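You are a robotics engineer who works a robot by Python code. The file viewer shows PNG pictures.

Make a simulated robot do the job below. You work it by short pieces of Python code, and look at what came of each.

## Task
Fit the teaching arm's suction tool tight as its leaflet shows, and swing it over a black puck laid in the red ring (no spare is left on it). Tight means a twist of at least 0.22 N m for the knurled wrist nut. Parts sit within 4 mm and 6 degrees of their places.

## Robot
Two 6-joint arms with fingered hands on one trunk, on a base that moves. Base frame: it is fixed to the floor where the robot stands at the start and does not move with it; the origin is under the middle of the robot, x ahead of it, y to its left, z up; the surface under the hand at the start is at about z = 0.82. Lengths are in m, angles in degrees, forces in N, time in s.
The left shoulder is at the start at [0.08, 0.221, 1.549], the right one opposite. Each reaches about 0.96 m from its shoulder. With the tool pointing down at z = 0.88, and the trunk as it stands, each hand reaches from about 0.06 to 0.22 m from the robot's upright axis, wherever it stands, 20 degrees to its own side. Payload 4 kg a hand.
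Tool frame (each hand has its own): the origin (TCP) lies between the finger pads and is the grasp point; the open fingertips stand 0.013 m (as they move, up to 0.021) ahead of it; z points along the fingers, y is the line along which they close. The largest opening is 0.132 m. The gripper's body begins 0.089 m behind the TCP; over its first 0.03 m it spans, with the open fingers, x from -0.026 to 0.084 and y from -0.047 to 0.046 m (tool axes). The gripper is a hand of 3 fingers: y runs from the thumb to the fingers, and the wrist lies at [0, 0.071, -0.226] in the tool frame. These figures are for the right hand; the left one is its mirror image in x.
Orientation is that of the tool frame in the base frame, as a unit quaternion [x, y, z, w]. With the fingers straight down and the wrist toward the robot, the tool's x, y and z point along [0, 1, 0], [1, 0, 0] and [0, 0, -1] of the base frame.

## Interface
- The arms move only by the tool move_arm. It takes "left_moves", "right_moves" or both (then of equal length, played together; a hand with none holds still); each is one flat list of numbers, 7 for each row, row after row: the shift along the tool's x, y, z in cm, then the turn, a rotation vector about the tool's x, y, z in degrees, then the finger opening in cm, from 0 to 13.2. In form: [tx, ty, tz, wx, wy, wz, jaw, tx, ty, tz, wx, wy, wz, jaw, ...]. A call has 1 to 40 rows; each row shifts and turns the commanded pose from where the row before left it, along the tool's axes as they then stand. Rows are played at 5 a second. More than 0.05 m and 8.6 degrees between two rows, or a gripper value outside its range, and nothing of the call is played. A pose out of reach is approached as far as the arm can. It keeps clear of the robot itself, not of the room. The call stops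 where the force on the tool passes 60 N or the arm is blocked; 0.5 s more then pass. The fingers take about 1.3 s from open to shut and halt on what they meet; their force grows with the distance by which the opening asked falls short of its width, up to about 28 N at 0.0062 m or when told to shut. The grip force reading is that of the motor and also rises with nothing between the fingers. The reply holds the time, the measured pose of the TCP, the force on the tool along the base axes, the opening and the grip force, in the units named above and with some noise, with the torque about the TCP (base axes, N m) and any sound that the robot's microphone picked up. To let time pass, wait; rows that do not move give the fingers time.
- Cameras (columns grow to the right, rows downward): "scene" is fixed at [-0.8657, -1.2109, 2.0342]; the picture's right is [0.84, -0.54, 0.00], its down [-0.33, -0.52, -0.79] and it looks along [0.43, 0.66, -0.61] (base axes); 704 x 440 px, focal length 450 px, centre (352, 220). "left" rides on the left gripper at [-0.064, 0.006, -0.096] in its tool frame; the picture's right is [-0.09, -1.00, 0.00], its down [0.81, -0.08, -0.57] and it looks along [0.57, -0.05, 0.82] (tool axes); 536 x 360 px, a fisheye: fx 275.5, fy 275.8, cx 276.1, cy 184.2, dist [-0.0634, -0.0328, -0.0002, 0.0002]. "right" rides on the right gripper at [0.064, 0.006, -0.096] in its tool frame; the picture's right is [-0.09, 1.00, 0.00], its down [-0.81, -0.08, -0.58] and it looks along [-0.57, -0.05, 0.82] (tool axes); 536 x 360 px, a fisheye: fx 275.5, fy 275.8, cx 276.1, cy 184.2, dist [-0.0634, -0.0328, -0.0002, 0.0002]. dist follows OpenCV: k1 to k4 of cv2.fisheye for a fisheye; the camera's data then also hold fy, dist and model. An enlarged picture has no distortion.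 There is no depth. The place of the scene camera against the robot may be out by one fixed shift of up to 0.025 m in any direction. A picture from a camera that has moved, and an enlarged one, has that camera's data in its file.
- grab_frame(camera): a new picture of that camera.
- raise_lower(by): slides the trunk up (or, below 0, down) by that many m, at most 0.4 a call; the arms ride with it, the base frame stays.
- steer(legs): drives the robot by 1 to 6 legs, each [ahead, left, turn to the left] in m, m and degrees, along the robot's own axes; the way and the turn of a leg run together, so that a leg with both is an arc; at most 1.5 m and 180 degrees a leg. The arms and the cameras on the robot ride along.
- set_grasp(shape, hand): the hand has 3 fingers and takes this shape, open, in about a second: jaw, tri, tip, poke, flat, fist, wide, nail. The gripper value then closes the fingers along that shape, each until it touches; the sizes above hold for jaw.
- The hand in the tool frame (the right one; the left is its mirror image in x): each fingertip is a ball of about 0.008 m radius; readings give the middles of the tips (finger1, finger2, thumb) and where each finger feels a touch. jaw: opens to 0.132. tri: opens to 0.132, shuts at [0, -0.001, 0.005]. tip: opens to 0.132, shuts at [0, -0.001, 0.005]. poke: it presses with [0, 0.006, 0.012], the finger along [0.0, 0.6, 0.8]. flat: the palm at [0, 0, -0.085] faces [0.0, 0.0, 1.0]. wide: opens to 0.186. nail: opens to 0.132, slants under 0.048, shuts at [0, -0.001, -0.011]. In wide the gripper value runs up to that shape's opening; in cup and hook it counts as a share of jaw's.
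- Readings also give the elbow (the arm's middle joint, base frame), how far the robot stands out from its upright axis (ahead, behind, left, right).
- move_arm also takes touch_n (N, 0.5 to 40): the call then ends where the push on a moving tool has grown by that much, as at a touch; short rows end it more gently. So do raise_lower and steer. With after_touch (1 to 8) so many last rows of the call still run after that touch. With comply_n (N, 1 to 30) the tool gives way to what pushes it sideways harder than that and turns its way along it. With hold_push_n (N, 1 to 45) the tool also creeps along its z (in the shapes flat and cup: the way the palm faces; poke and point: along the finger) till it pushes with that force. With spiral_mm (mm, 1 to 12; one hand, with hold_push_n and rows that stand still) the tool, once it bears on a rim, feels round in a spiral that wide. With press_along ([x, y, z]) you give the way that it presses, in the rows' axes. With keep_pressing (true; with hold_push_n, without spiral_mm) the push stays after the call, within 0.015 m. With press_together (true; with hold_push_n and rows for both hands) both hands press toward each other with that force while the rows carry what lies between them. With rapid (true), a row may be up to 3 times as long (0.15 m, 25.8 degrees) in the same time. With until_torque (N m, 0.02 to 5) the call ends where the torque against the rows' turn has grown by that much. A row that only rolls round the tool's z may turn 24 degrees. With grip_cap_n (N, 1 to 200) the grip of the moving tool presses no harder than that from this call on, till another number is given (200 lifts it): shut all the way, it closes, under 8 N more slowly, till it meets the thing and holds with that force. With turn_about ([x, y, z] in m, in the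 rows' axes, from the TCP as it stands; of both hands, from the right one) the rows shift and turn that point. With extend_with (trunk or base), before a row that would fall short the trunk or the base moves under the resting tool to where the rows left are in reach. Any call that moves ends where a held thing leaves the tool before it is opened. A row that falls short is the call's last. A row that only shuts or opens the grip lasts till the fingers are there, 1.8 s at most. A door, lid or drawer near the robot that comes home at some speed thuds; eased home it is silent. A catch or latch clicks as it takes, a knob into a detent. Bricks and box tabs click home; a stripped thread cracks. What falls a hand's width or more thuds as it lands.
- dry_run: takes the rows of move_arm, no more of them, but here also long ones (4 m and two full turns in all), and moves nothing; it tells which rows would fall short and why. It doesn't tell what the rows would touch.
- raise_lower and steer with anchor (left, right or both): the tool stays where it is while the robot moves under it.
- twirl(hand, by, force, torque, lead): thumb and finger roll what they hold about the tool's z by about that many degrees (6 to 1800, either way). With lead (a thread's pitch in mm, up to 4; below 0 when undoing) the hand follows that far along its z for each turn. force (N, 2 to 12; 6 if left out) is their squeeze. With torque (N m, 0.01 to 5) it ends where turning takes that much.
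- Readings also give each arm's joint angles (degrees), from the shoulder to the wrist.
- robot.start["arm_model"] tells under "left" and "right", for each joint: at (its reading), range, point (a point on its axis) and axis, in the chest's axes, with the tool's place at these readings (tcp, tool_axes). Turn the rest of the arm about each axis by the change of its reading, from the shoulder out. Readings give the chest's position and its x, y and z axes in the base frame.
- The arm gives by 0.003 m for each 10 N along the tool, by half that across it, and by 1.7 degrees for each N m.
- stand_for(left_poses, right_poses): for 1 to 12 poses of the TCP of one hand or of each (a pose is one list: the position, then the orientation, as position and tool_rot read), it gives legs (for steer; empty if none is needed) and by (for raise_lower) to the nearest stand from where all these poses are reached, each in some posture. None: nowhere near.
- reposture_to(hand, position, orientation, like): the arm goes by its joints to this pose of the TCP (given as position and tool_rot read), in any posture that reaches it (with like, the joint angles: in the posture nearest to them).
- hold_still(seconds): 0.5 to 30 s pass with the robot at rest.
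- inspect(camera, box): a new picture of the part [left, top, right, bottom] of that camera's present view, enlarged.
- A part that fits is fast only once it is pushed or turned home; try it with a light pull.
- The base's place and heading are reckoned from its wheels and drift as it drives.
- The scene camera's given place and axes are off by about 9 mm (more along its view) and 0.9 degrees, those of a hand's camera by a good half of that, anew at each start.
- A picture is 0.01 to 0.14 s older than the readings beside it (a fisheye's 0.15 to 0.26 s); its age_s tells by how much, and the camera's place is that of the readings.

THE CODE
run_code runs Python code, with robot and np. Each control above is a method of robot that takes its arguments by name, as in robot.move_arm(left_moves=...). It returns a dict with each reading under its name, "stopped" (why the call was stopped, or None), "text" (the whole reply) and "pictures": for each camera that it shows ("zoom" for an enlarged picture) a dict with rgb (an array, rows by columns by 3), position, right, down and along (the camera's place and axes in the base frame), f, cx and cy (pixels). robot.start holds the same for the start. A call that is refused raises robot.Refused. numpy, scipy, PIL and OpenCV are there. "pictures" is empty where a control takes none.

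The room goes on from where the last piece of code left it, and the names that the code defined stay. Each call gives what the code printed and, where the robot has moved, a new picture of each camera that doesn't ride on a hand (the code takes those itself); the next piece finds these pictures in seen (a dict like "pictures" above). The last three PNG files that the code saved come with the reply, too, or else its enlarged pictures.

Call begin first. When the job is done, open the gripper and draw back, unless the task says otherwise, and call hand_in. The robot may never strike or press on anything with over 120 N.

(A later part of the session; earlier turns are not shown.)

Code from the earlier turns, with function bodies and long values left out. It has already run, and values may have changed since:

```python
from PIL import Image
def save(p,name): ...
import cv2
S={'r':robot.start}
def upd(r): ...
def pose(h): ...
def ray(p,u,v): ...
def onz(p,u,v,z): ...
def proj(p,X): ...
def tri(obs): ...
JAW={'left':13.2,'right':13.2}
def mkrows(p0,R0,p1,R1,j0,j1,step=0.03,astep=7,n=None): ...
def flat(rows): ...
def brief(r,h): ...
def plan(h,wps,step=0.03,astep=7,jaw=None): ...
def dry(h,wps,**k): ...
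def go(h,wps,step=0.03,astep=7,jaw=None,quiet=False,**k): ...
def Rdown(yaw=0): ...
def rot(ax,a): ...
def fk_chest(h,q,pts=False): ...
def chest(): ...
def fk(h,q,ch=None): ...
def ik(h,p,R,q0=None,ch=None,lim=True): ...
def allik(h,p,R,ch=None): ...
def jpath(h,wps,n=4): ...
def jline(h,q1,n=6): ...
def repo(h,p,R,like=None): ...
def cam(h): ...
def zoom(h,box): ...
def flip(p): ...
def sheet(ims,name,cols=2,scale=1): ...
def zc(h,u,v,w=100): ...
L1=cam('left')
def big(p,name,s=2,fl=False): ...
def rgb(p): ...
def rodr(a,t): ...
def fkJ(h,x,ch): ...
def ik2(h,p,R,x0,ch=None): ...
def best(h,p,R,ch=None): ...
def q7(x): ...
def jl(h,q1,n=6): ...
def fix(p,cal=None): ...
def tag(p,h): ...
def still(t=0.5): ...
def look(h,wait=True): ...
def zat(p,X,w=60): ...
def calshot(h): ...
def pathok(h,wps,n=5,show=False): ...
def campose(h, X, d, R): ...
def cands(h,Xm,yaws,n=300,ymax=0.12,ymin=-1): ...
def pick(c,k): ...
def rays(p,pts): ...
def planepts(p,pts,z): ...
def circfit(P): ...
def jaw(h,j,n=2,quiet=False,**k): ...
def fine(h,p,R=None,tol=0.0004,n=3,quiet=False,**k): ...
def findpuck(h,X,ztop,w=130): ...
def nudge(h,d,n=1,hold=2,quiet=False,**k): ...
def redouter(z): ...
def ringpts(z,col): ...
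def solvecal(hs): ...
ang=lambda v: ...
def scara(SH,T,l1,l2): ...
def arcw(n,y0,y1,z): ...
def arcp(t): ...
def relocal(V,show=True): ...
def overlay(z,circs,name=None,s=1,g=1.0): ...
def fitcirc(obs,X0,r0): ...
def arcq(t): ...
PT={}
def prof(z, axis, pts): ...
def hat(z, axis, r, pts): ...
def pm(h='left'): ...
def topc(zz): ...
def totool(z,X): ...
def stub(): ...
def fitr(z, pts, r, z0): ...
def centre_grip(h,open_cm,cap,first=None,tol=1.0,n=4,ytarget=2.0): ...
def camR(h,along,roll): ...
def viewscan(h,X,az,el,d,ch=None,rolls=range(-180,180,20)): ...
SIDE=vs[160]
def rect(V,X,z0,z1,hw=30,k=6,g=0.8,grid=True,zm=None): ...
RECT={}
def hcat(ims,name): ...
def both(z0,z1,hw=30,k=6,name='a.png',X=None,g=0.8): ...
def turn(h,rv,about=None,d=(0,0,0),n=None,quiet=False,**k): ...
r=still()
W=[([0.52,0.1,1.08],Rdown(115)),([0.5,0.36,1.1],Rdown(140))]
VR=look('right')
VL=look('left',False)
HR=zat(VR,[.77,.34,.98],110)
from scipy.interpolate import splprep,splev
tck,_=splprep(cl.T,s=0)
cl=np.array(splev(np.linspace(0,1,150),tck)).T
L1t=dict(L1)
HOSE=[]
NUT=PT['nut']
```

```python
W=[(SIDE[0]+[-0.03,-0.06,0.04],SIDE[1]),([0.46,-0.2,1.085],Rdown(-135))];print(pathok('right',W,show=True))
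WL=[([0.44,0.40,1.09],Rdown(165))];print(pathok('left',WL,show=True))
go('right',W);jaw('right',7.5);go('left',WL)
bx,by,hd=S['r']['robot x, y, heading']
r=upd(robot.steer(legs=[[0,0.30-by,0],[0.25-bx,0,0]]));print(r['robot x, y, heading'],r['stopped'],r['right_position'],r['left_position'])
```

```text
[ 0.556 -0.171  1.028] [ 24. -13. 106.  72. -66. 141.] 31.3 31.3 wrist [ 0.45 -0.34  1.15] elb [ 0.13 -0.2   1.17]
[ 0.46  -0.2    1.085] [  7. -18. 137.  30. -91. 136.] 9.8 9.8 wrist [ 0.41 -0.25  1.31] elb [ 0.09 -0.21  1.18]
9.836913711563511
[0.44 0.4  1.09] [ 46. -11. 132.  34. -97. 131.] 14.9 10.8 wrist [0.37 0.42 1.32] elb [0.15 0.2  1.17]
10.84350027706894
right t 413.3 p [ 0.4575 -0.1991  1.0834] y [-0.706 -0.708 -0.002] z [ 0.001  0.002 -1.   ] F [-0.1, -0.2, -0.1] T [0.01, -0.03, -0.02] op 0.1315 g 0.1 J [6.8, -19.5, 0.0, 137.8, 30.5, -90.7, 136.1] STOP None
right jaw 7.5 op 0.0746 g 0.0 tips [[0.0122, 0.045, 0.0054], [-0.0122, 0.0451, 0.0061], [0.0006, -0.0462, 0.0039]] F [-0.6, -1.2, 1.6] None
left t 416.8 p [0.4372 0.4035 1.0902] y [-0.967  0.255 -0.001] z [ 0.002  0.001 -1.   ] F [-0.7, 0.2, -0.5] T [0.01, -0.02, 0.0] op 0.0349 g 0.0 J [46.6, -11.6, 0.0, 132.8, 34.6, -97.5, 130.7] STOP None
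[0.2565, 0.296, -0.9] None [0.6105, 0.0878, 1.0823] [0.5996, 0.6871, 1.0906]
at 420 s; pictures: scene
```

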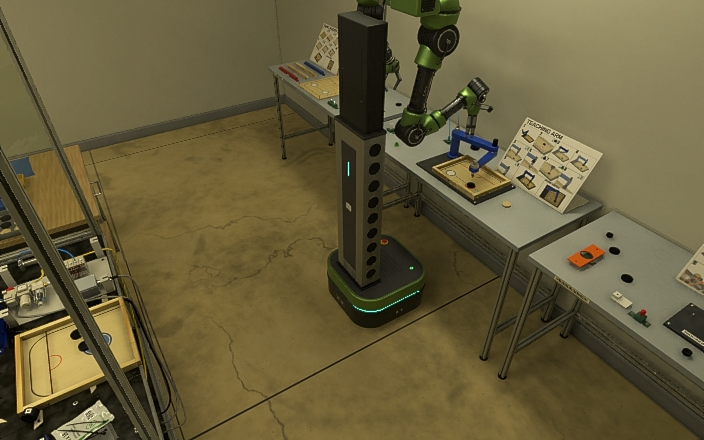

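```python
V=look('right');print(relocal(V))
W=[([0.68,0.13,1.11],Rdown(-125)),([0.86,0.22,1.12],Rdown(-112))];print(pathok('right',W,show=True))
go('right',W,step=0.02)
V=look('right');big(V,'a.png')
```

```text
blue [586.0396 134.4841] 20.88 0.08
{'blue': array([0.586 , 0.1345, 0.8352])}
[0.68 0.13 1.11] [ -2.  -4. 129.  32. -97. 138.] 17.6 11.3 wrist [0.64 0.07 1.34] elb [0.34 0.07 1.17]
[0.86 0.22 1.12] [-11.  25.  92.  33. -93. 131.] 22.4 11.3 wrist [0.83 0.15 1.35] elb [0.52 0.1  1.22]
11.251027911965252
right t 424.9 p [0.8605 0.2209 1.1184] y [-0.373 -0.928  0.002] z [ 0.002 -0.002 -1.   ] F [0.1, 0.1, 1.0] T [0.01, 0.03, 0.0] op 0.0746 g 0.2 J [-10.7, 24.3, 0.0, 93.2, 33.2, -93.0, 130.8] STOP None
at 425 s; pictures: scene, a.png
```

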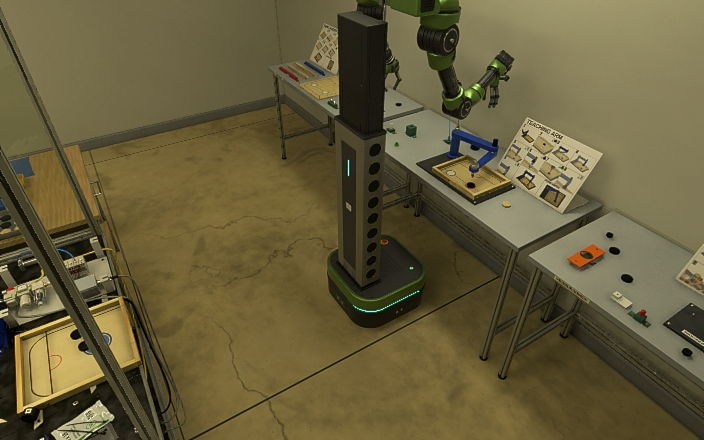

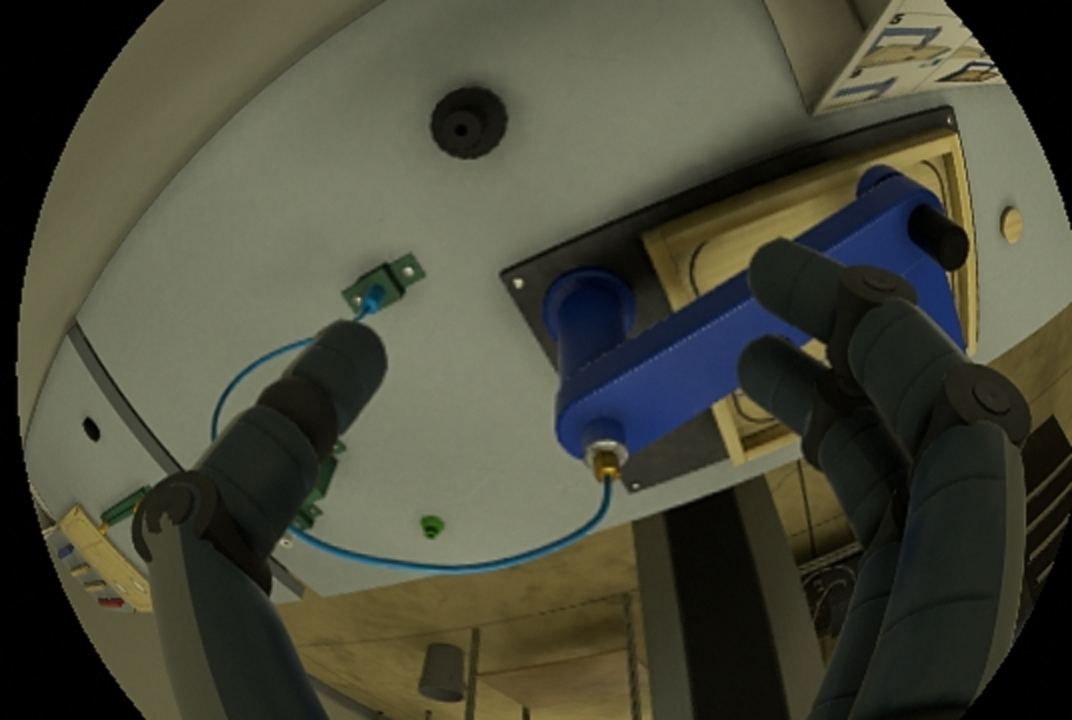

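```python
print('table back',onz(V,110,70,.82),onz(V,160,22,.82))
N=onz(V,230.5,65,.865);print(N)
N1=zat(V,N,50)
r=upd(robot.raise_lower(by=-0.095));print(r['chest position'],r['left_position'],r['right_position'])
W=[(N+[0,0,0.13],Rdown(-112)),(N+[0,0,0.035],None),(np.r_[N[:2],.835],None)];print(pathok('right',W,show=True))
go('right',W[:2],step=0.015,touch_n=6)
V=look('right');N2=zat(V,N-[0,0,.012],150)
sheet([overlay(N1,[(N,.0137)],g=.5),overlay(N2,[(N,.0137),(N-[0,0,.027],.026),(N-[0,0,.045],.026)],g=.5)],'a.png',2,1.4)
save(zoom('scene',[430,90,540,180]),'b.png')
```

```text
table back [1.004  0.4568 0.82  ] [1.0115 0.3383 0.82  ]
[0.8929 0.2723 0.865 ]
[0.2558, 0.2913, 1.4537] [0.5986, 0.688, 0.9973] [0.8612, 0.2206, 1.0252]
[0.893 0.272 0.995] [-15.  30.  78.  31. -83. 130.] 31.9 24.2 wrist [0.87 0.21 1.22] elb [0.54 0.12 1.15]
[0.893 0.272 0.9  ] [-15.  29.  65.  33. -70. 121.] 39.6 24.2 wrist [0.87 0.21 1.13] elb [0.53 0.12 1.14]
[0.893 0.272 0.835] [-15.  31.  50.  37. -60. 114.] 24.9 24.2 wrist [0.87 0.21 1.06] elb [0.55 0.12 1.15]
24.2449298379926
right t 434.6 p [0.8905 0.272  0.8975] y [-0.375 -0.927  0.002] z [-0.    -0.002 -1.   ] F [0.2, 0.1, 0.3] T [0.0, -0.02, -0.03] op 0.0746 g 0.0 J [-15.5, 27.6, 0.0, 66.4, 33.1, -70.8, 121.9] STOP None
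at 435 s; pictures: scene, a.png, b.png
```

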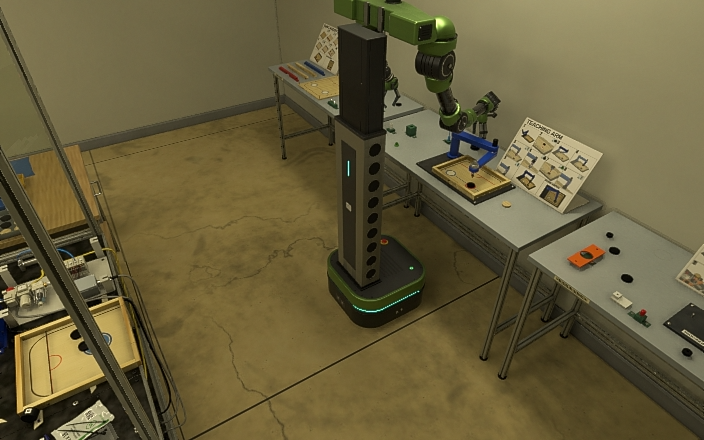

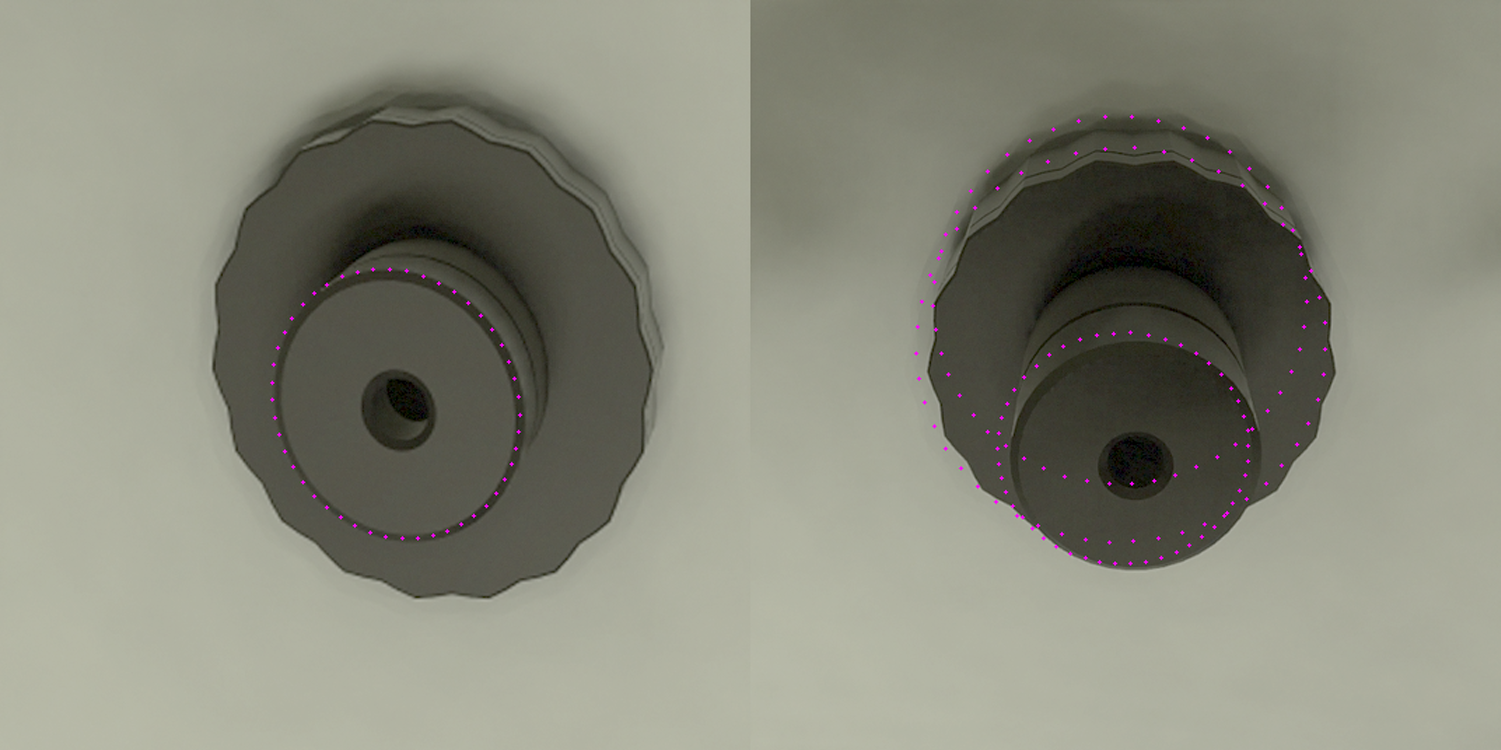

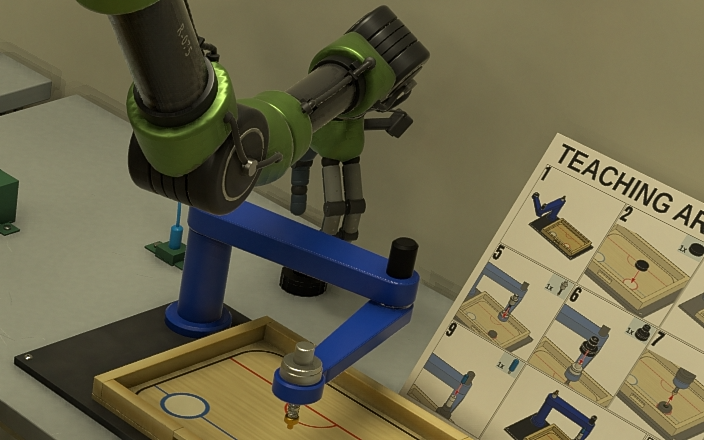

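```python
N=onz(N2,275.4,333,.865);print(N)
P,R=pose('right');tg=np.r_[N[:2],.8335]-R[:,1]*0.0008
go('right',[(tg+[0,0,0.015],Rdown(-112))],step=0.01,touch_n=5)
r=go('right',[(tg-[0,0,0.002],None)],step=0.002,touch_n=3)
still();nudge('right',[0,0,2.0])
r=jaw('right',0,4,grip_cap_n=18);print(r.get('right_touch'),circfit(np.array(r['right_fingertips'])*1000))
r=nudge('right',[0,0,15],5,3);print(r['right_fingertips'],r['right_grip_force'])
V=look('right');big(V,'a.png')
```

```text
[0.891  0.2716 0.865 ]
right t 437.7 p [0.8931 0.272  0.8494] y [-0.375 -0.927  0.002] z [-0.    -0.002 -1.   ] F [0.8, 0.8, 0.1] T [0.01, 0.0, 0.0] op 0.0746 g 0.2 J [-15.4, 29.2, 0.0, 55.6, 35.4, -63.2, 116.1] STOP None
right t 440.5 p [0.8915 0.2746 0.8344] y [-0.375 -0.927  0.004] z [-0.003 -0.004 -1.   ] F [-0.4, -0.7, -0.1] T [-0.01, 0.05, 0.05] op 0.075 g 0.1 J [-15.6, 29.8, 0.0, 52.1, 36.1, -60.8, 114.5] STOP stopped in row 9 (right hand): the force on the tool changed by as much as was asked; the commanded pose now lies on the row's line, as far along as the tool got
right nudge [0, 0, 2.0] -> [890.8 274.4 835.9] F [-0.04, -0.2, -0.68] T [0.03, 0.01, 0.01] op 0.0749 
right jaw 0 op 0.0445 g 17.8 tips [[0.0113, 0.0308, 0.0052], [-0.0127, 0.0314, 0.0053], [0.0003, -0.0292, 0.0031]] F [0.3, -0.1, 0.6] None
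[[0.01, 0.0251, 0.0039], [-0.0087, 0.0258, 0.0046], [-0.0005, -0.0238, 0.0032]] (array([-1.4244,  2.1245]), np.float64(31.371898397338597), np.float64(2.9007785717557725e-15))
right nudge [0, 0, 15] -> [892.6 273.1 849.5] F [-0.07, -0.15, -0.2] T [0.01, 0.03, 0.02] op 0.0445 
[[0.0113, 0.0308, 0.0052], [-0.0127, 0.0314, 0.0053], [0.0003, -0.0292, 0.0031]] 17.6
at 446 s; pictures: scene, a.png
```

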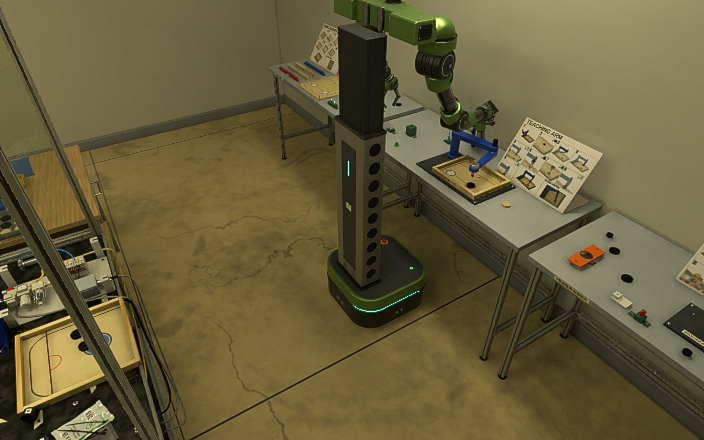

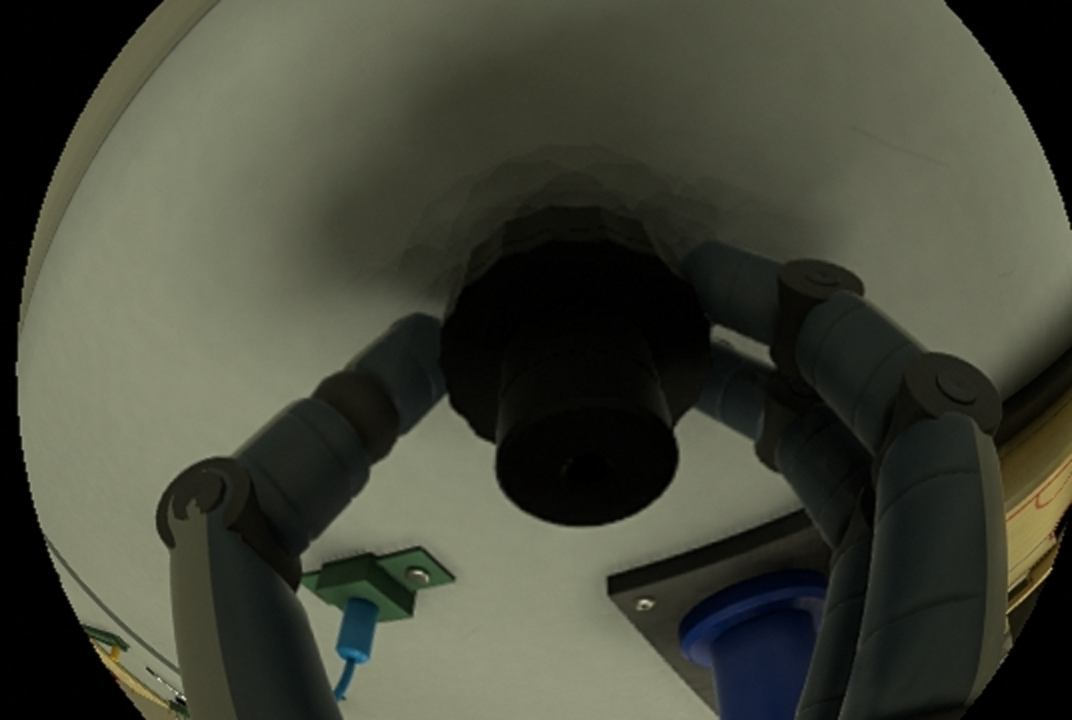

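```python
P,R=pose('right')
go('right',[(P+[0,0,0.08],None),([0.875,0.23,1.02],None)],step=0.015)
r=upd(robot.raise_lower(by=0.095));print(r['chest position'],r['left_position'],r['right_position'])
W=[([0.76,0.16,1.10],Rdown(-120)),([0.68,0.12,1.09],Rdown(-125))];print(pathok('right',W,show=True))
go('right',W,step=0.015);print(S['r']['right_opening'])
for bx,by,cz in [(.1,0,1.55),(.05,0,1.55),(.05,.05,1.55),(.1,.1,1.55),(.0,.0,1.55),(.05,0,1.585)]:
    ch=(np.array([bx,by,cz]),np.eye(3));print(bx,by,cz,[(y,int(best('right',[.585,0,.958],Rdown(y),ch)[1])) for y in range(-30,-170,-10)])
ch=(np.array([.05,0,1.55]),np.eye(3))
vl=viewscan('left',[.585,.002,.965],-90,10,0.23,ch)
```

```text
right t 449.1 p [0.8731 0.2311 1.0224] y [-0.375 -0.927 -0.002] z [ 0.     0.002 -1.   ] F [0.4, 0.1, -0.9] T [0.02, 0.03, -0.01] op 0.0433 g 17.8 J [-11.5, 26.3, 0.0, 89.7, 32.8, -91.3, 130.6] STOP None
[0.2572, 0.2917, 1.5465] [0.5987, 0.6889, 1.0901] [0.8736, 0.2303, 1.1187]
[0.76 0.16 1.1 ] [ -5.   7. 114.  32. -95. 135.] 19.8 19.8 wrist [0.72 0.1  1.33] elb [0.41 0.08 1.18]
[0.68 0.12 1.09] [  0.  -6. 127.  32. -95. 135.] 19.6 19.5 wrist [0.64 0.06 1.32] elb [0.33 0.07 1.17]
19.46734317618271
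right t 454.5 p [0.6805 0.1165 1.0906] y [-0.572 -0.82  -0.002] z [ 0.001  0.002 -1.   ] F [-1.0, 0.3, 0.2] T [-0.03, -0.01, 0.01] op 0.0433 g 17.8 J [0.9, -6.2, 0.0, 127.5, 32.9, -95.5, 134.1] STOP None
0.0433
0.1 0 1.55 [(-30, 0), (-40, 4), (-50, 9), (-60, 15), (-70, 21), (-80, 26), (-90, 33), (-100, 38), (-110, 43), (-120, 32), (-130, 20), (-140, 7), (-150, -5), (-160, 3)]
0.05 0 1.55 [(-30, 3), (-40, 7), (-50, 11), (-60, 16), (-70, 22), (-80, 28), (-90, 33), (-100, 39), (-110, 45), (-120, 36), (-130, 24), (-140, 11), (-150, -2), (-160, 0)]
0.05 0.05 1.55 [(-30, -1), (-40, 2), (-50, 7), (-60, 12), (-70, 17), (-80, 23), (-90, 29), (-100, 35), (-110, 41), (-120, 41), (-130, 30), (-140, 18), (-150, 5), (-160, -7)]
0.1 0.1 1.55 [(-30, -7), (-40, -3), (-50, 1), (-60, 6), (-70, 12), (-80, 18), (-90, 24), (-100, 30), (-110, 36), (-120, 42), (-130, 35), (-140, 23), (-150, 10), (-160, -3)]
0.0 0.0 1.55 [(-30, 10), (-40, 12), (-50, 16), (-60, 20), (-70, 25), (-80, 30), (-90, 35), (-100, 41), (-110, 45), (-120, 39), (-130, 27), (-140, 15), (-150, 1), (-160, -3)]
0.05 0 1.585 [(-30, 9), (-40, 12), (-50, 17), (-60, 21), (-70, 27), (-80, 32), (-90, 38), (-100, 44), (-110, 50), (-120, 39), (-130, 26), (-140, 13), (-150, -1), (-160, 0)]
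-180 [0.585 0.115 0.983] y [-1.    0.06 -0.06] z [ 0.   -0.71 -0.71] [  9.   2.  87.  54. -57. 166.] 6 wrist [0.51 0.28 1.14] elb [0.18 0.23 1.18]
-160 [0.586 0.115 0.983] y [-0.91  0.12 -0.39] z [ 0.2  -0.71 -0.67] [ 10.  -3.  87.  75. -51. 136.] 36 wrist [0.48 0.28 1.11] elb [0.15 0.22 1.17]
-140 [0.587 0.115 0.983] y [-0.72  0.17 -0.68] z [ 0.37 -0.73 -0.57] [ 12.  -4.  82.  98. -55. 103.] 57 wrist [0.45 0.29 1.06] elb [0.13 0.22 1.17]
-120 [0.587 0.115 0.984] y [-0.43  0.21 -0.88] z [ 0.5  -0.76 -0.42] [ 14.  -2.  71. 115. -70.  75.] 45 wrist [0.44 0.3  1.02] elb [0.15 0.23 1.17]
-100 [0.587 0.115 0.985] y [-0.1   0.22 -0.97] z [ 0.56 -0.79 -0.24] [ 15.   4.  54. 122. -89.  51.] 26 wrist [0.45 0.31 0.97] elb [0.19 0.24 1.18]
120 [0.583 0.115 0.983] y [-0.56 -0.09  0.82] z [-0.5  -0.76 -0.43] [   6.   27.   53.   31.  -86. -149.] 23 wrist [0.66 0.28 1.14] elb [0.33 0.24 1.23]
140 [0.584 0.115 0.983] y [-0.81 -0.05  0.58] z [-0.37 -0.73 -0.57] [   7.   17.   71.   34.  -78. -159.] 13 wrist [0.61 0.28 1.15] elb [0.27 0.24 1.2 ]
at 454 s; pictures: scene
```

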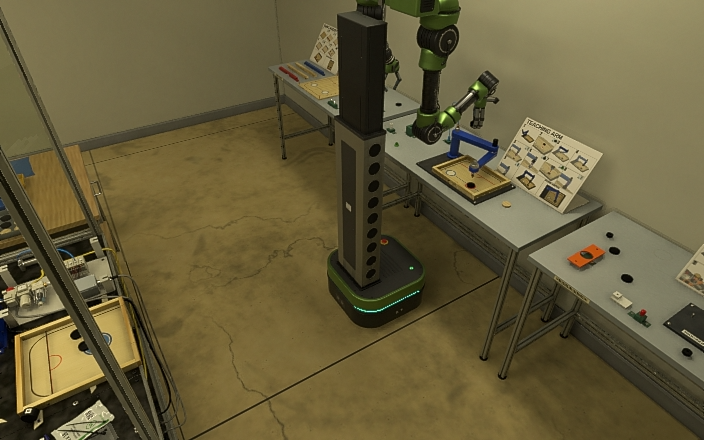

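```python
def drive(x,y,order='xy'):
    bx,by,hd=S['r']['robot x, y, heading'];c,s=np.cos(np.radians(hd)),np.sin(np.radians(hd))
    dx,dy=x-bx,y-by;a,l=c*dx+s*dy,-s*dx+c*dy
    legs=[[a,0,0],[0,l,0]] if order=='xy' else [[0,l,0],[a,0,0]] if order=='yx' else [[a,l,0]]
    legs=[[float(v) for v in L] for L in legs if abs(L[0])+abs(L[1])>0.004]
    r=upd(robot.steer(legs=legs));print(r['robot x, y, heading'],r['stopped'],r['right_position'],r['left_position']);return r
drive(0.05,0.0)
SL=vl[-160]
WL=[(SL[0]+[-0.04,0.08,0.05],SL[1]),(SL[0]+[0,0.01,0],SL[1])];print(pathok('left',WL,show=True))
jaw('left',13.2);go('left',WL)
VL=look('left');big(VL,'a.png',fl=True);print(relocal(VL))
W=[([0.55,-0.06,1.05],Rdown(-100))];print(pathok('right',W,show=True));go('right',W,step=0.015)
VR=look('right');big(VR,'b.png');print(relocal(VR))
```

```text
[0.0396, -0.004, -0.9] None [0.4675, -0.1789, 1.09] [0.3873, 0.3908, 1.0892]
[0.546 0.195 1.033] [ 27.  -5.  99.  72. -68. 141.] 30.7 19.5 wrist [0.44 0.36 1.16] elb [0.13 0.22 1.17]
[0.586 0.125 0.983] [ 14.  -2.  87.  74. -53. 136.] 35.8 19.5 wrist [0.48 0.29 1.11] elb [0.15 0.22 1.17]
19.485894542523397
left jaw 13.2 op 0.1309 g 0.1 tips [[-0.0118, 0.0741, 0.0046], [0.0125, 0.074, 0.0046], [0.0008, -0.075, 0.0038]] F [0.7, 0.0, 0.7] None
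left t 462.6 p [0.5848 0.1237 0.9819] y [-0.911  0.118 -0.394] z [ 0.199 -0.711 -0.674] F [-0.1, -1.0, -0.1] T [0.05, 0.01, 0.03] op 0.1308 g 0.0 J [14.3, -2.8, 0.0, 88.5, 74.3, -53.3, 136.3] STOP None
{}
[ 0.55 -0.06  1.05] [-15.  10. 101.  36. -93. 121.] 22.4 20.2 wrist [ 0.54 -0.13  1.28] elb [ 0.21 -0.21  1.18]
20.207113268369596
right t 465.8 p [ 0.5489 -0.0588  1.0502] y [-0.173 -0.985 -0.006] z [-0.001  0.006 -1.   ] F [0.2, 0.2, -0.3] T [-0.01, -0.03, 0.02] op 0.0433 g 18.4 J [-14.4, 9.4, 0.0, 102.7, 36.6, -92.9, 121.6] STOP None
blue [583.0826 135.1438] 21.07 0.1
{'blue': array([0.5831, 0.1351, 0.8352])}
at 466 s; pictures: scene, a.png, b.png
```

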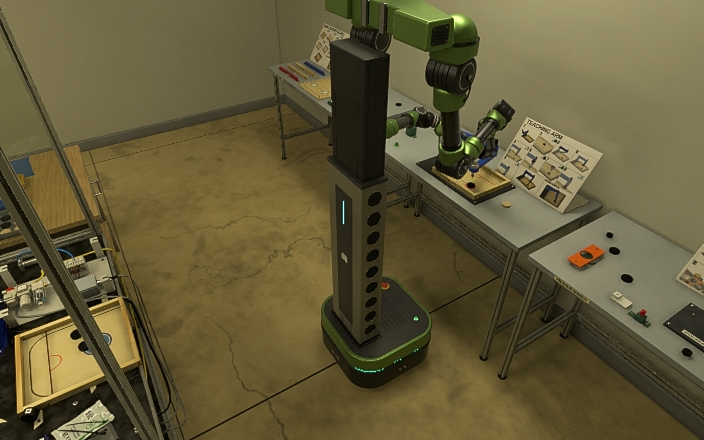

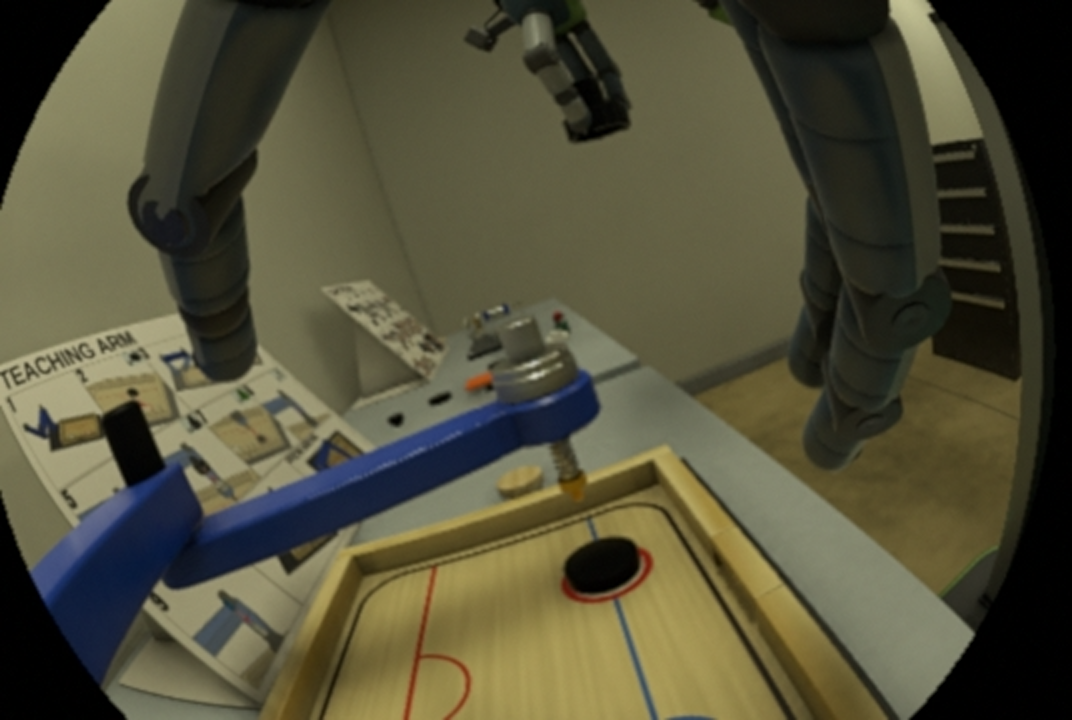

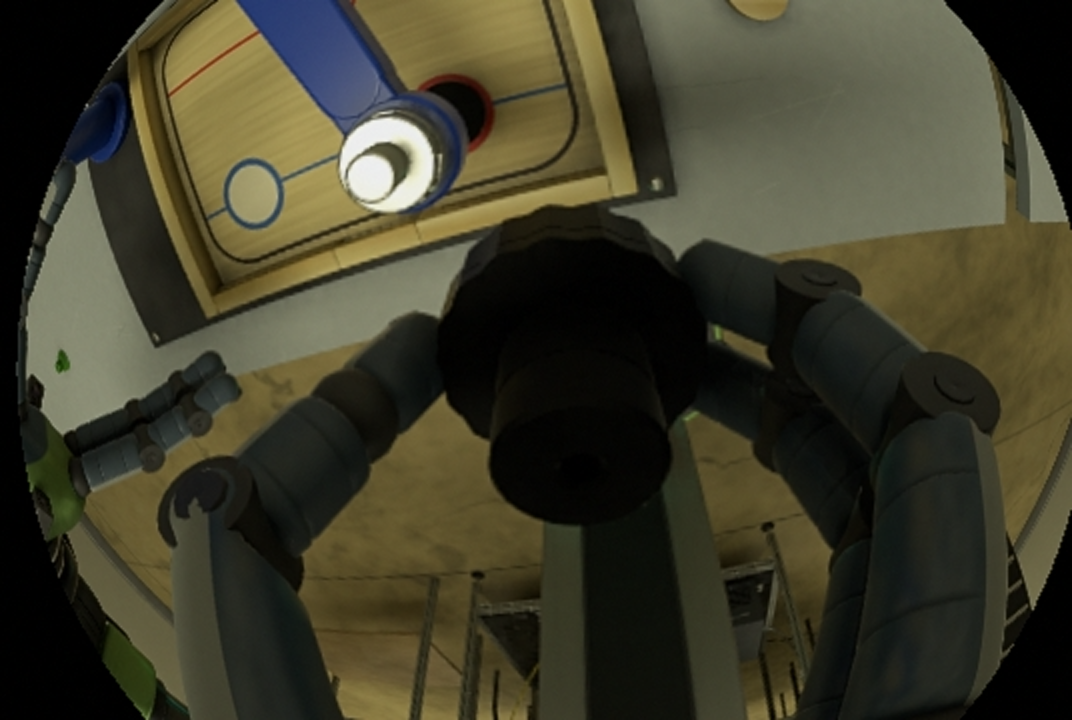

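```python
zq=zat(VR,[.5825,-.0055,.975],60)
m=rgb(zq).astype(float);k=(m.min(2)>200).astype(np.uint8);n,lab,st,ce=cv2.connectedComponentsWithStats(cv2.morphologyEx(k,cv2.MORPH_OPEN,np.ones((9,9),np.uint8)))
for j in range(1,n): print(st[j],onz(zq,*ce[j],.975))
WR=np.array([.5825,-.0055,.953])
Rn=Rdown(-90)
go('right',[(np.r_[WR[:2],1.025]-Rn@[-.001,.0015,0],Rn),(np.r_[WR[:2],1.003]-Rn@[-.001,.0015,0],Rn)],step=0.012,touch_n=4)
both(0.92,1.05,hw=40,k=6,g=0.55)
```

```text
[  221    71   315   207 21543] [ 0.5933 -0.0168  0.975 ]
[ 268  223  122   84 4452] [ 0.5848 -0.0101  0.975 ]
right t 470.4 p [ 0.5829 -0.0047  1.0029] y [-0.002 -1.     0.012] z [-0.    -0.012 -1.   ] F [-0.2, -0.2, -0.3] T [0.01, -0.02, -0.02] op 0.0433 g 17.8 J [-19.8, 17.2, 0.0, 84.2, 36.8, -87.2, 111.6] STOP None
s right [0.01 1.   0.  ] s left [-1.    0.02  0.  ] P [0.5845 0.1227 0.9824]
at 471 s; pictures: scene, a.png
```

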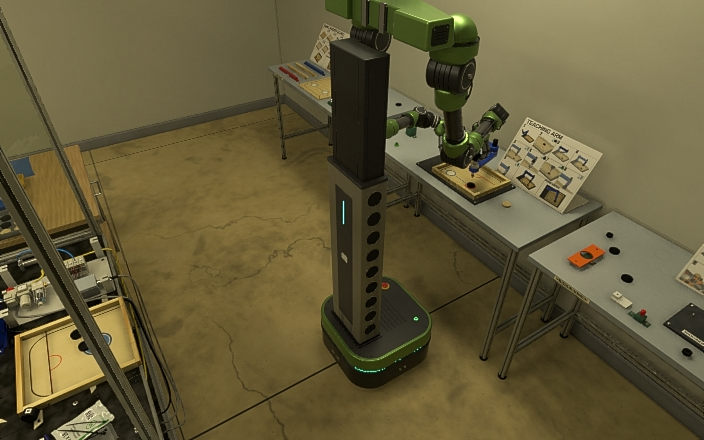

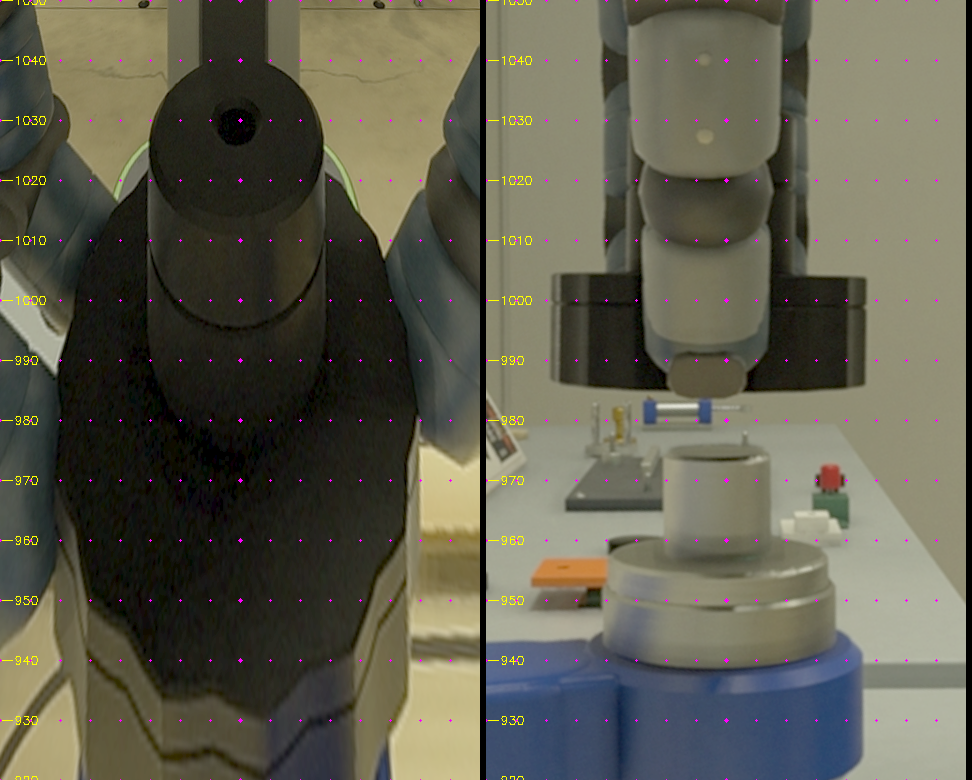

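```python
turn('right',[0.5,0.6,0],[.583,-.005,.986],[-1.6,0,-5])
both(0.87,1.02,hw=40,k=6,g=0.55)
overlay(zq,[([.5835,-.0055,.975],.0086),([.5835,-.0055,.958],.018)],'b.png')
```

```text
right turn -> [581.7  -5.  997.5] F [-0.23, -0.03, -0.37] 
s right [0.03 1.   0.  ] s left [-1.    0.02  0.  ] P [0.5845 0.1227 0.9824]
at 472 s; pictures: scene, a.png, b.png
```

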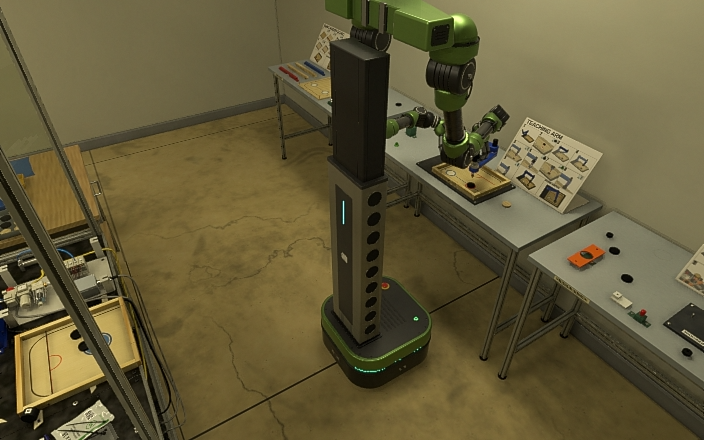

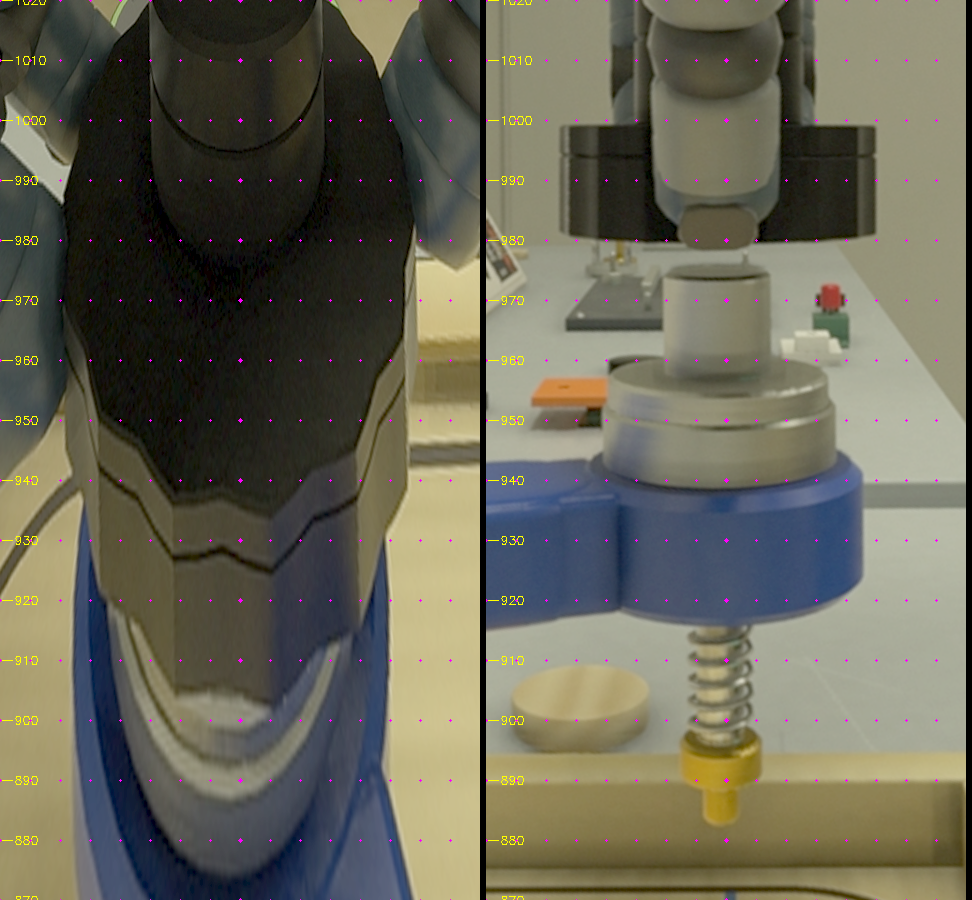

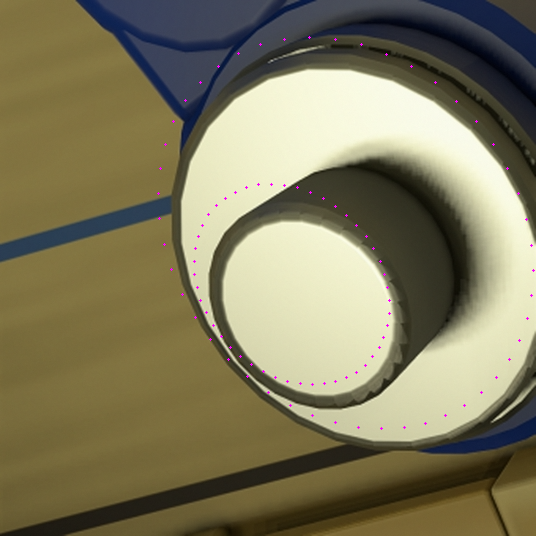

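```python
nudge('right',[0,-1.1,-2],1)
r=nudge('right',[0,0,-18],9,touch_n=3)
if not r['stopped']: r=nudge('right',[0,0,-16],16,touch_n=3)
r=still();print(r['right_mean force'],r['right_position'],r['right_torque'])
both(0.88,1.01,hw=40,k=6,g=0.55)
```

```text
right nudge [0, -1.1, -2] -> [580.7  -4.8 994.5] F [-0.19, 0.18, -0.16] T [0.03, 0.0, 0.03] op 0.0433 
right nudge [0, 0, -18] -> [582.   -5.9 977.3] F [0.17, -0.37, -0.21] T [-0.02, 0.04, -0.01] op 0.0433 
right nudge [0, 0, -16] -> [582.   -7.2 966.3] F [-1.8, 0.8, 0.4] T [-0.1, 0.03, -0.01] op 0.0431 stopped in row 14 (right hand): the force on the tool changed by as much as was asked; the commanded pose now lies on the row's line, as far along as the tool got
[-1.38, 0.73, -0.18] [0.582, -0.0072, 0.9664] [-0.09, 0.03, 0.0]
s right [0.06 1.   0.  ] s left [-1.    0.02  0.  ] P [0.5846 0.1226 0.9824]
at 480 s; pictures: scene, a.png
```

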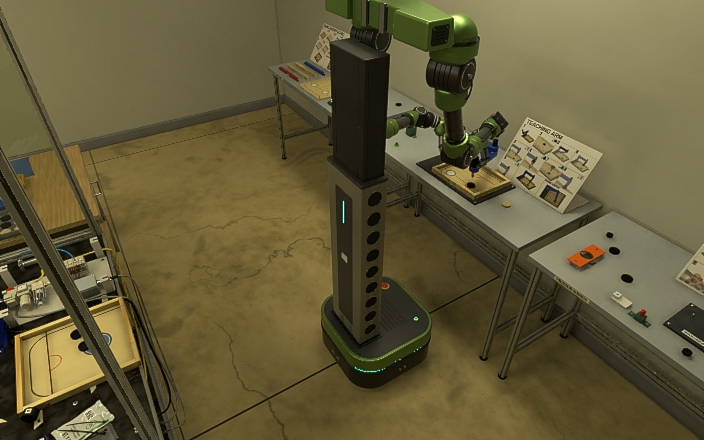

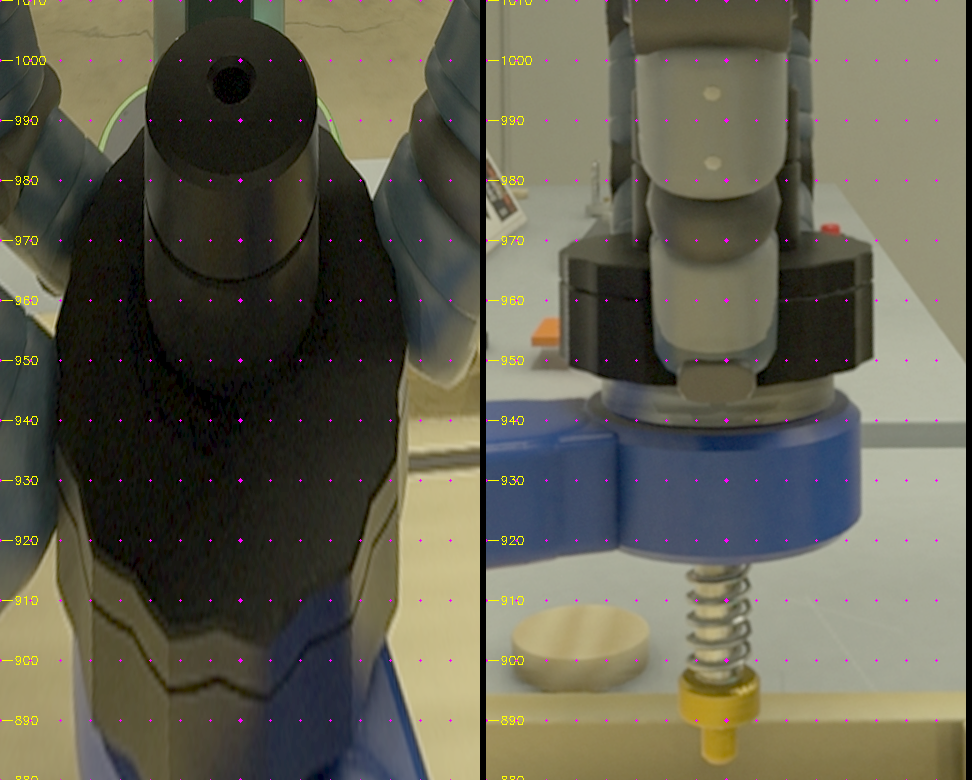

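```python
def ft(h,n=4):
    F=[];T=[]
    for i in range(n):
        r=still(0.5);F.append(r[h+'_mean force']);T.append(r[h+'_torque'])
    return np.mean(F,0).round(2),np.mean(T,0).round(3)
def yawof(h): return ang(pose(h)[1][:,1])
def twist(h,deg,about,step=5,dz=0,**k):
    n=int(np.ceil(abs(deg)/step));rows=[[0,0,dz/10/n,0,0,deg/n,JAW[h]]]*n
    r=upd(robot.move_arm(**{h+'_moves':flat(rows)},turn_about=[float(a) for a in about],**k))
    print('twist',deg,'yaw',round(yawof(h),1),'p',np.array(r[h+'_position'])*1000,'F',r[h+'_ft_force'],'T',r[h+'_torque'],'op',r[h+'_opening'],r['stopped'] or '',[(k_,v) for k_,v in r.items() if 'sound' in k_ or 'hear' in k_])
    return r
NC=np.array([-0.0012,0.0016,0])
nudge('right',[-0.4,0.3,0])
r=twist('right',40,NC,hold_push_n=3,until_torque=0.15)
print(r['text'])
print(ft('right'))
def side(z0=0.91,z1=1.01,name='a.png',h='left',hw=40,k=8,g=0.55,X=None):
    V=look(h);m=rect(V,WR if X is None else X,z0,z1,hw,k,g)
    if name: Image.fromarray(m).save(name)
    return m
_=side()
```

```text
right nudge [-0.4, 0.3, 0] -> [581.8  -7.1 966.4] F [0.53, -0.33, -1.34] T [-0.05, -0.01, 0.0] op 0.0431 
twist 40 yaw -129.9 p [582.1  -7.5 965.8] F [1.5, 0.3, 3.3] T [-0.02, -0.02, 0.09] op 0.0431  []
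clock: 482.5
left_position: [0.5843, 0.1228, 0.9824]
left_tool_rot: [-0.547, 0.733, -0.377, -0.145]
left_ft_force: [0.0, 0.2, -0.6]
left_torque: [0.0, 0.01, -0.02]
left_opening: 0.1308
left_grip_force: 0.0
left_shape: jaw
left_fingertips: [[-0.0118, 0.0741, 0.0046], [0.0125, 0.074, 0.0046], [0.0008, -0.075, 0.0038]]
left_joint angles: [14.2, -3.0, 0.0, 88.7, 74.3, -53.3, 136.3]
left_elbow: [0.1451, 0.2154, 1.1715]
right_position: [0.5821, -0.0075, 0.9658]
right_tool_rot: [0.94, -0.341, -0.003, 0.001]
right_ft_force: [1.5, 0.3, 3.3]
right_torque: [-0.02, -0.02, 0.09]
right_opening: 0.0431
right_grip_force: 17.7
right_shape: jaw
right_fingertips: [[0.012, 0.0289, 0.0047], [-0.0119, 0.0303, 0.0052], [-0.0005, -0.0298, 0.0035]]
right_touch: [[0.0092, 0.0239, 0.0051], [-0.0096, 0.0258, 0.005], [-0.0003, -0.0254, 0.0041]]
right_joint angles: [-23.0, 11.0, 0.0, 86.5, 20.3, -62.7, 148.2]
right_elbow: [0.2162, -0.19, 1.1861]
right joints allow a turn about the tool's z of: [10.0, -100.0]
trunk travel left (down, up): [-0.799, 0.041]
robot x, y, heading: [0.0395, -0.0044, -0.9]
stands out: [0.625, 0.29, 0.372, 0.314]
chest position: [0.0443, -0.0062, 1.5455]
chest axes: [[0.9998, -0.0214, -0.0019], [0.0214, 0.9998, -0.0006], [0.0019, 0.0006, 1.0]]
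(array([0.97, 0.65, 3.46]), array([0.002, 0.032, 0.018]))
at 485 s; pictures: scene, a.png
```

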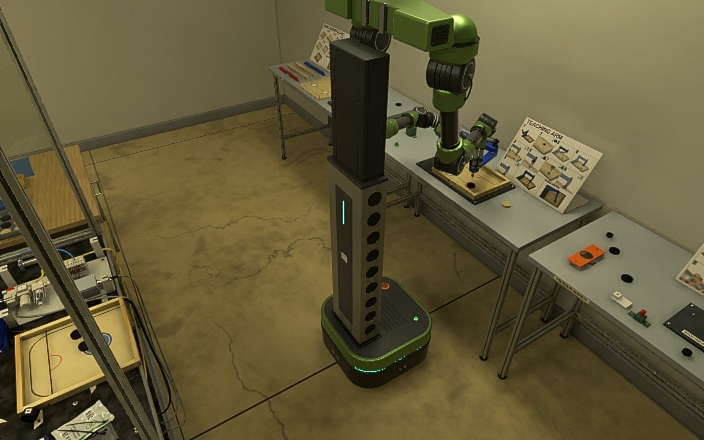

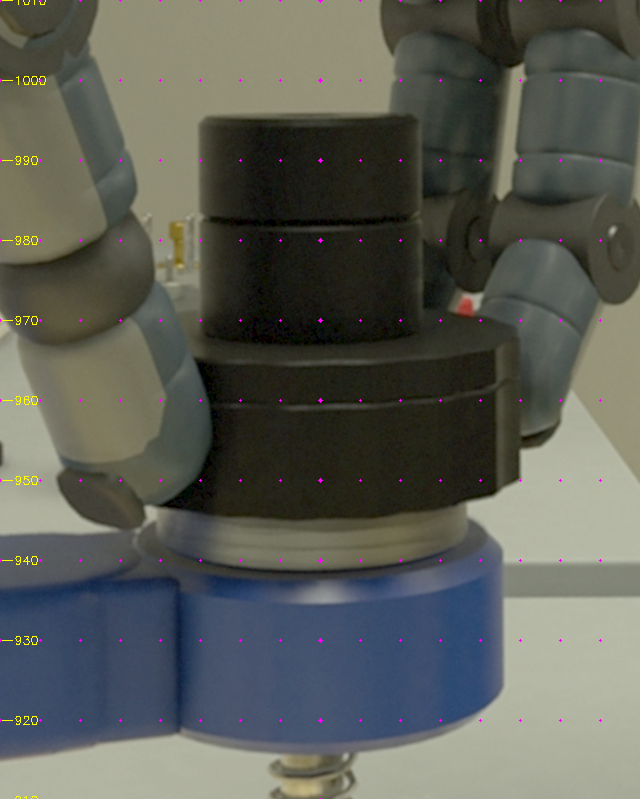

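```python
def nuttop():
    m=side(0.97,1.005,None,hw=20,k=12,g=1.0);raw=RECT['left']['raw'].astype(float).sum(2)
    col=raw[:,160:280].mean(1);th=(col[20:60].mean()+col[-200:-150].mean())/2
    i=np.argmax(col<th);return round(1005-(i-(th-col[i])/(col[i-1]-col[i]))/12,2),RECT['left']['zm']['P'][2]
print(nuttop())
def back(to=-50):
    jaw('right',5.8,quiet=True)
    d=yawof('right')-to
    twist('right',d,NC,step=8)
def grab(cap=18):
    r=jaw('right',0,3,quiet=True,grip_cap_n=cap);c,rr,_=circfit(np.array(r['right_fingertips'])*1000);print('grab',c.round(1),round(rr,1),r['right_ft_force'],r['right_grip_force'],[t[2] if t else None for t in r['right_touch']]);return c
back(-52);print(nuttop());_=side(name='a.png')
c=grab()
r=twist('right',80,NC,hold_push_n=3,until_torque=0.15)
print(ft('right',2),nuttop());_=side(name='b.png')
```

```text
(np.float64(995.73), np.float64(0.9825))
twist -77.87750800208707 yaw -52.2 p [582.2  -4.5 964. ] F [0.2, 0.1, 0.6] T [0.0, -0.01, 0.0] op 0.0573  []
(np.float64(995.65), np.float64(0.9823))
grab [-1.4  1.6] 31.7 [0.5, 2.3, 0.5] 17.9 [0.0048, 0.0046, 0.0032]
twist 80 yaw -131.9 p [584.7  -6.4 963.7] F [-1.0, -0.9, 4.8] T [0.0, 0.02, 0.03] op 0.0451  []
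(array([-1.14, -0.44,  3.68]), array([0.005, 0.015, 0.005])) (np.float64(995.33), np.float64(0.9825))
at 498 s; pictures: scene, a.png, b.png
```

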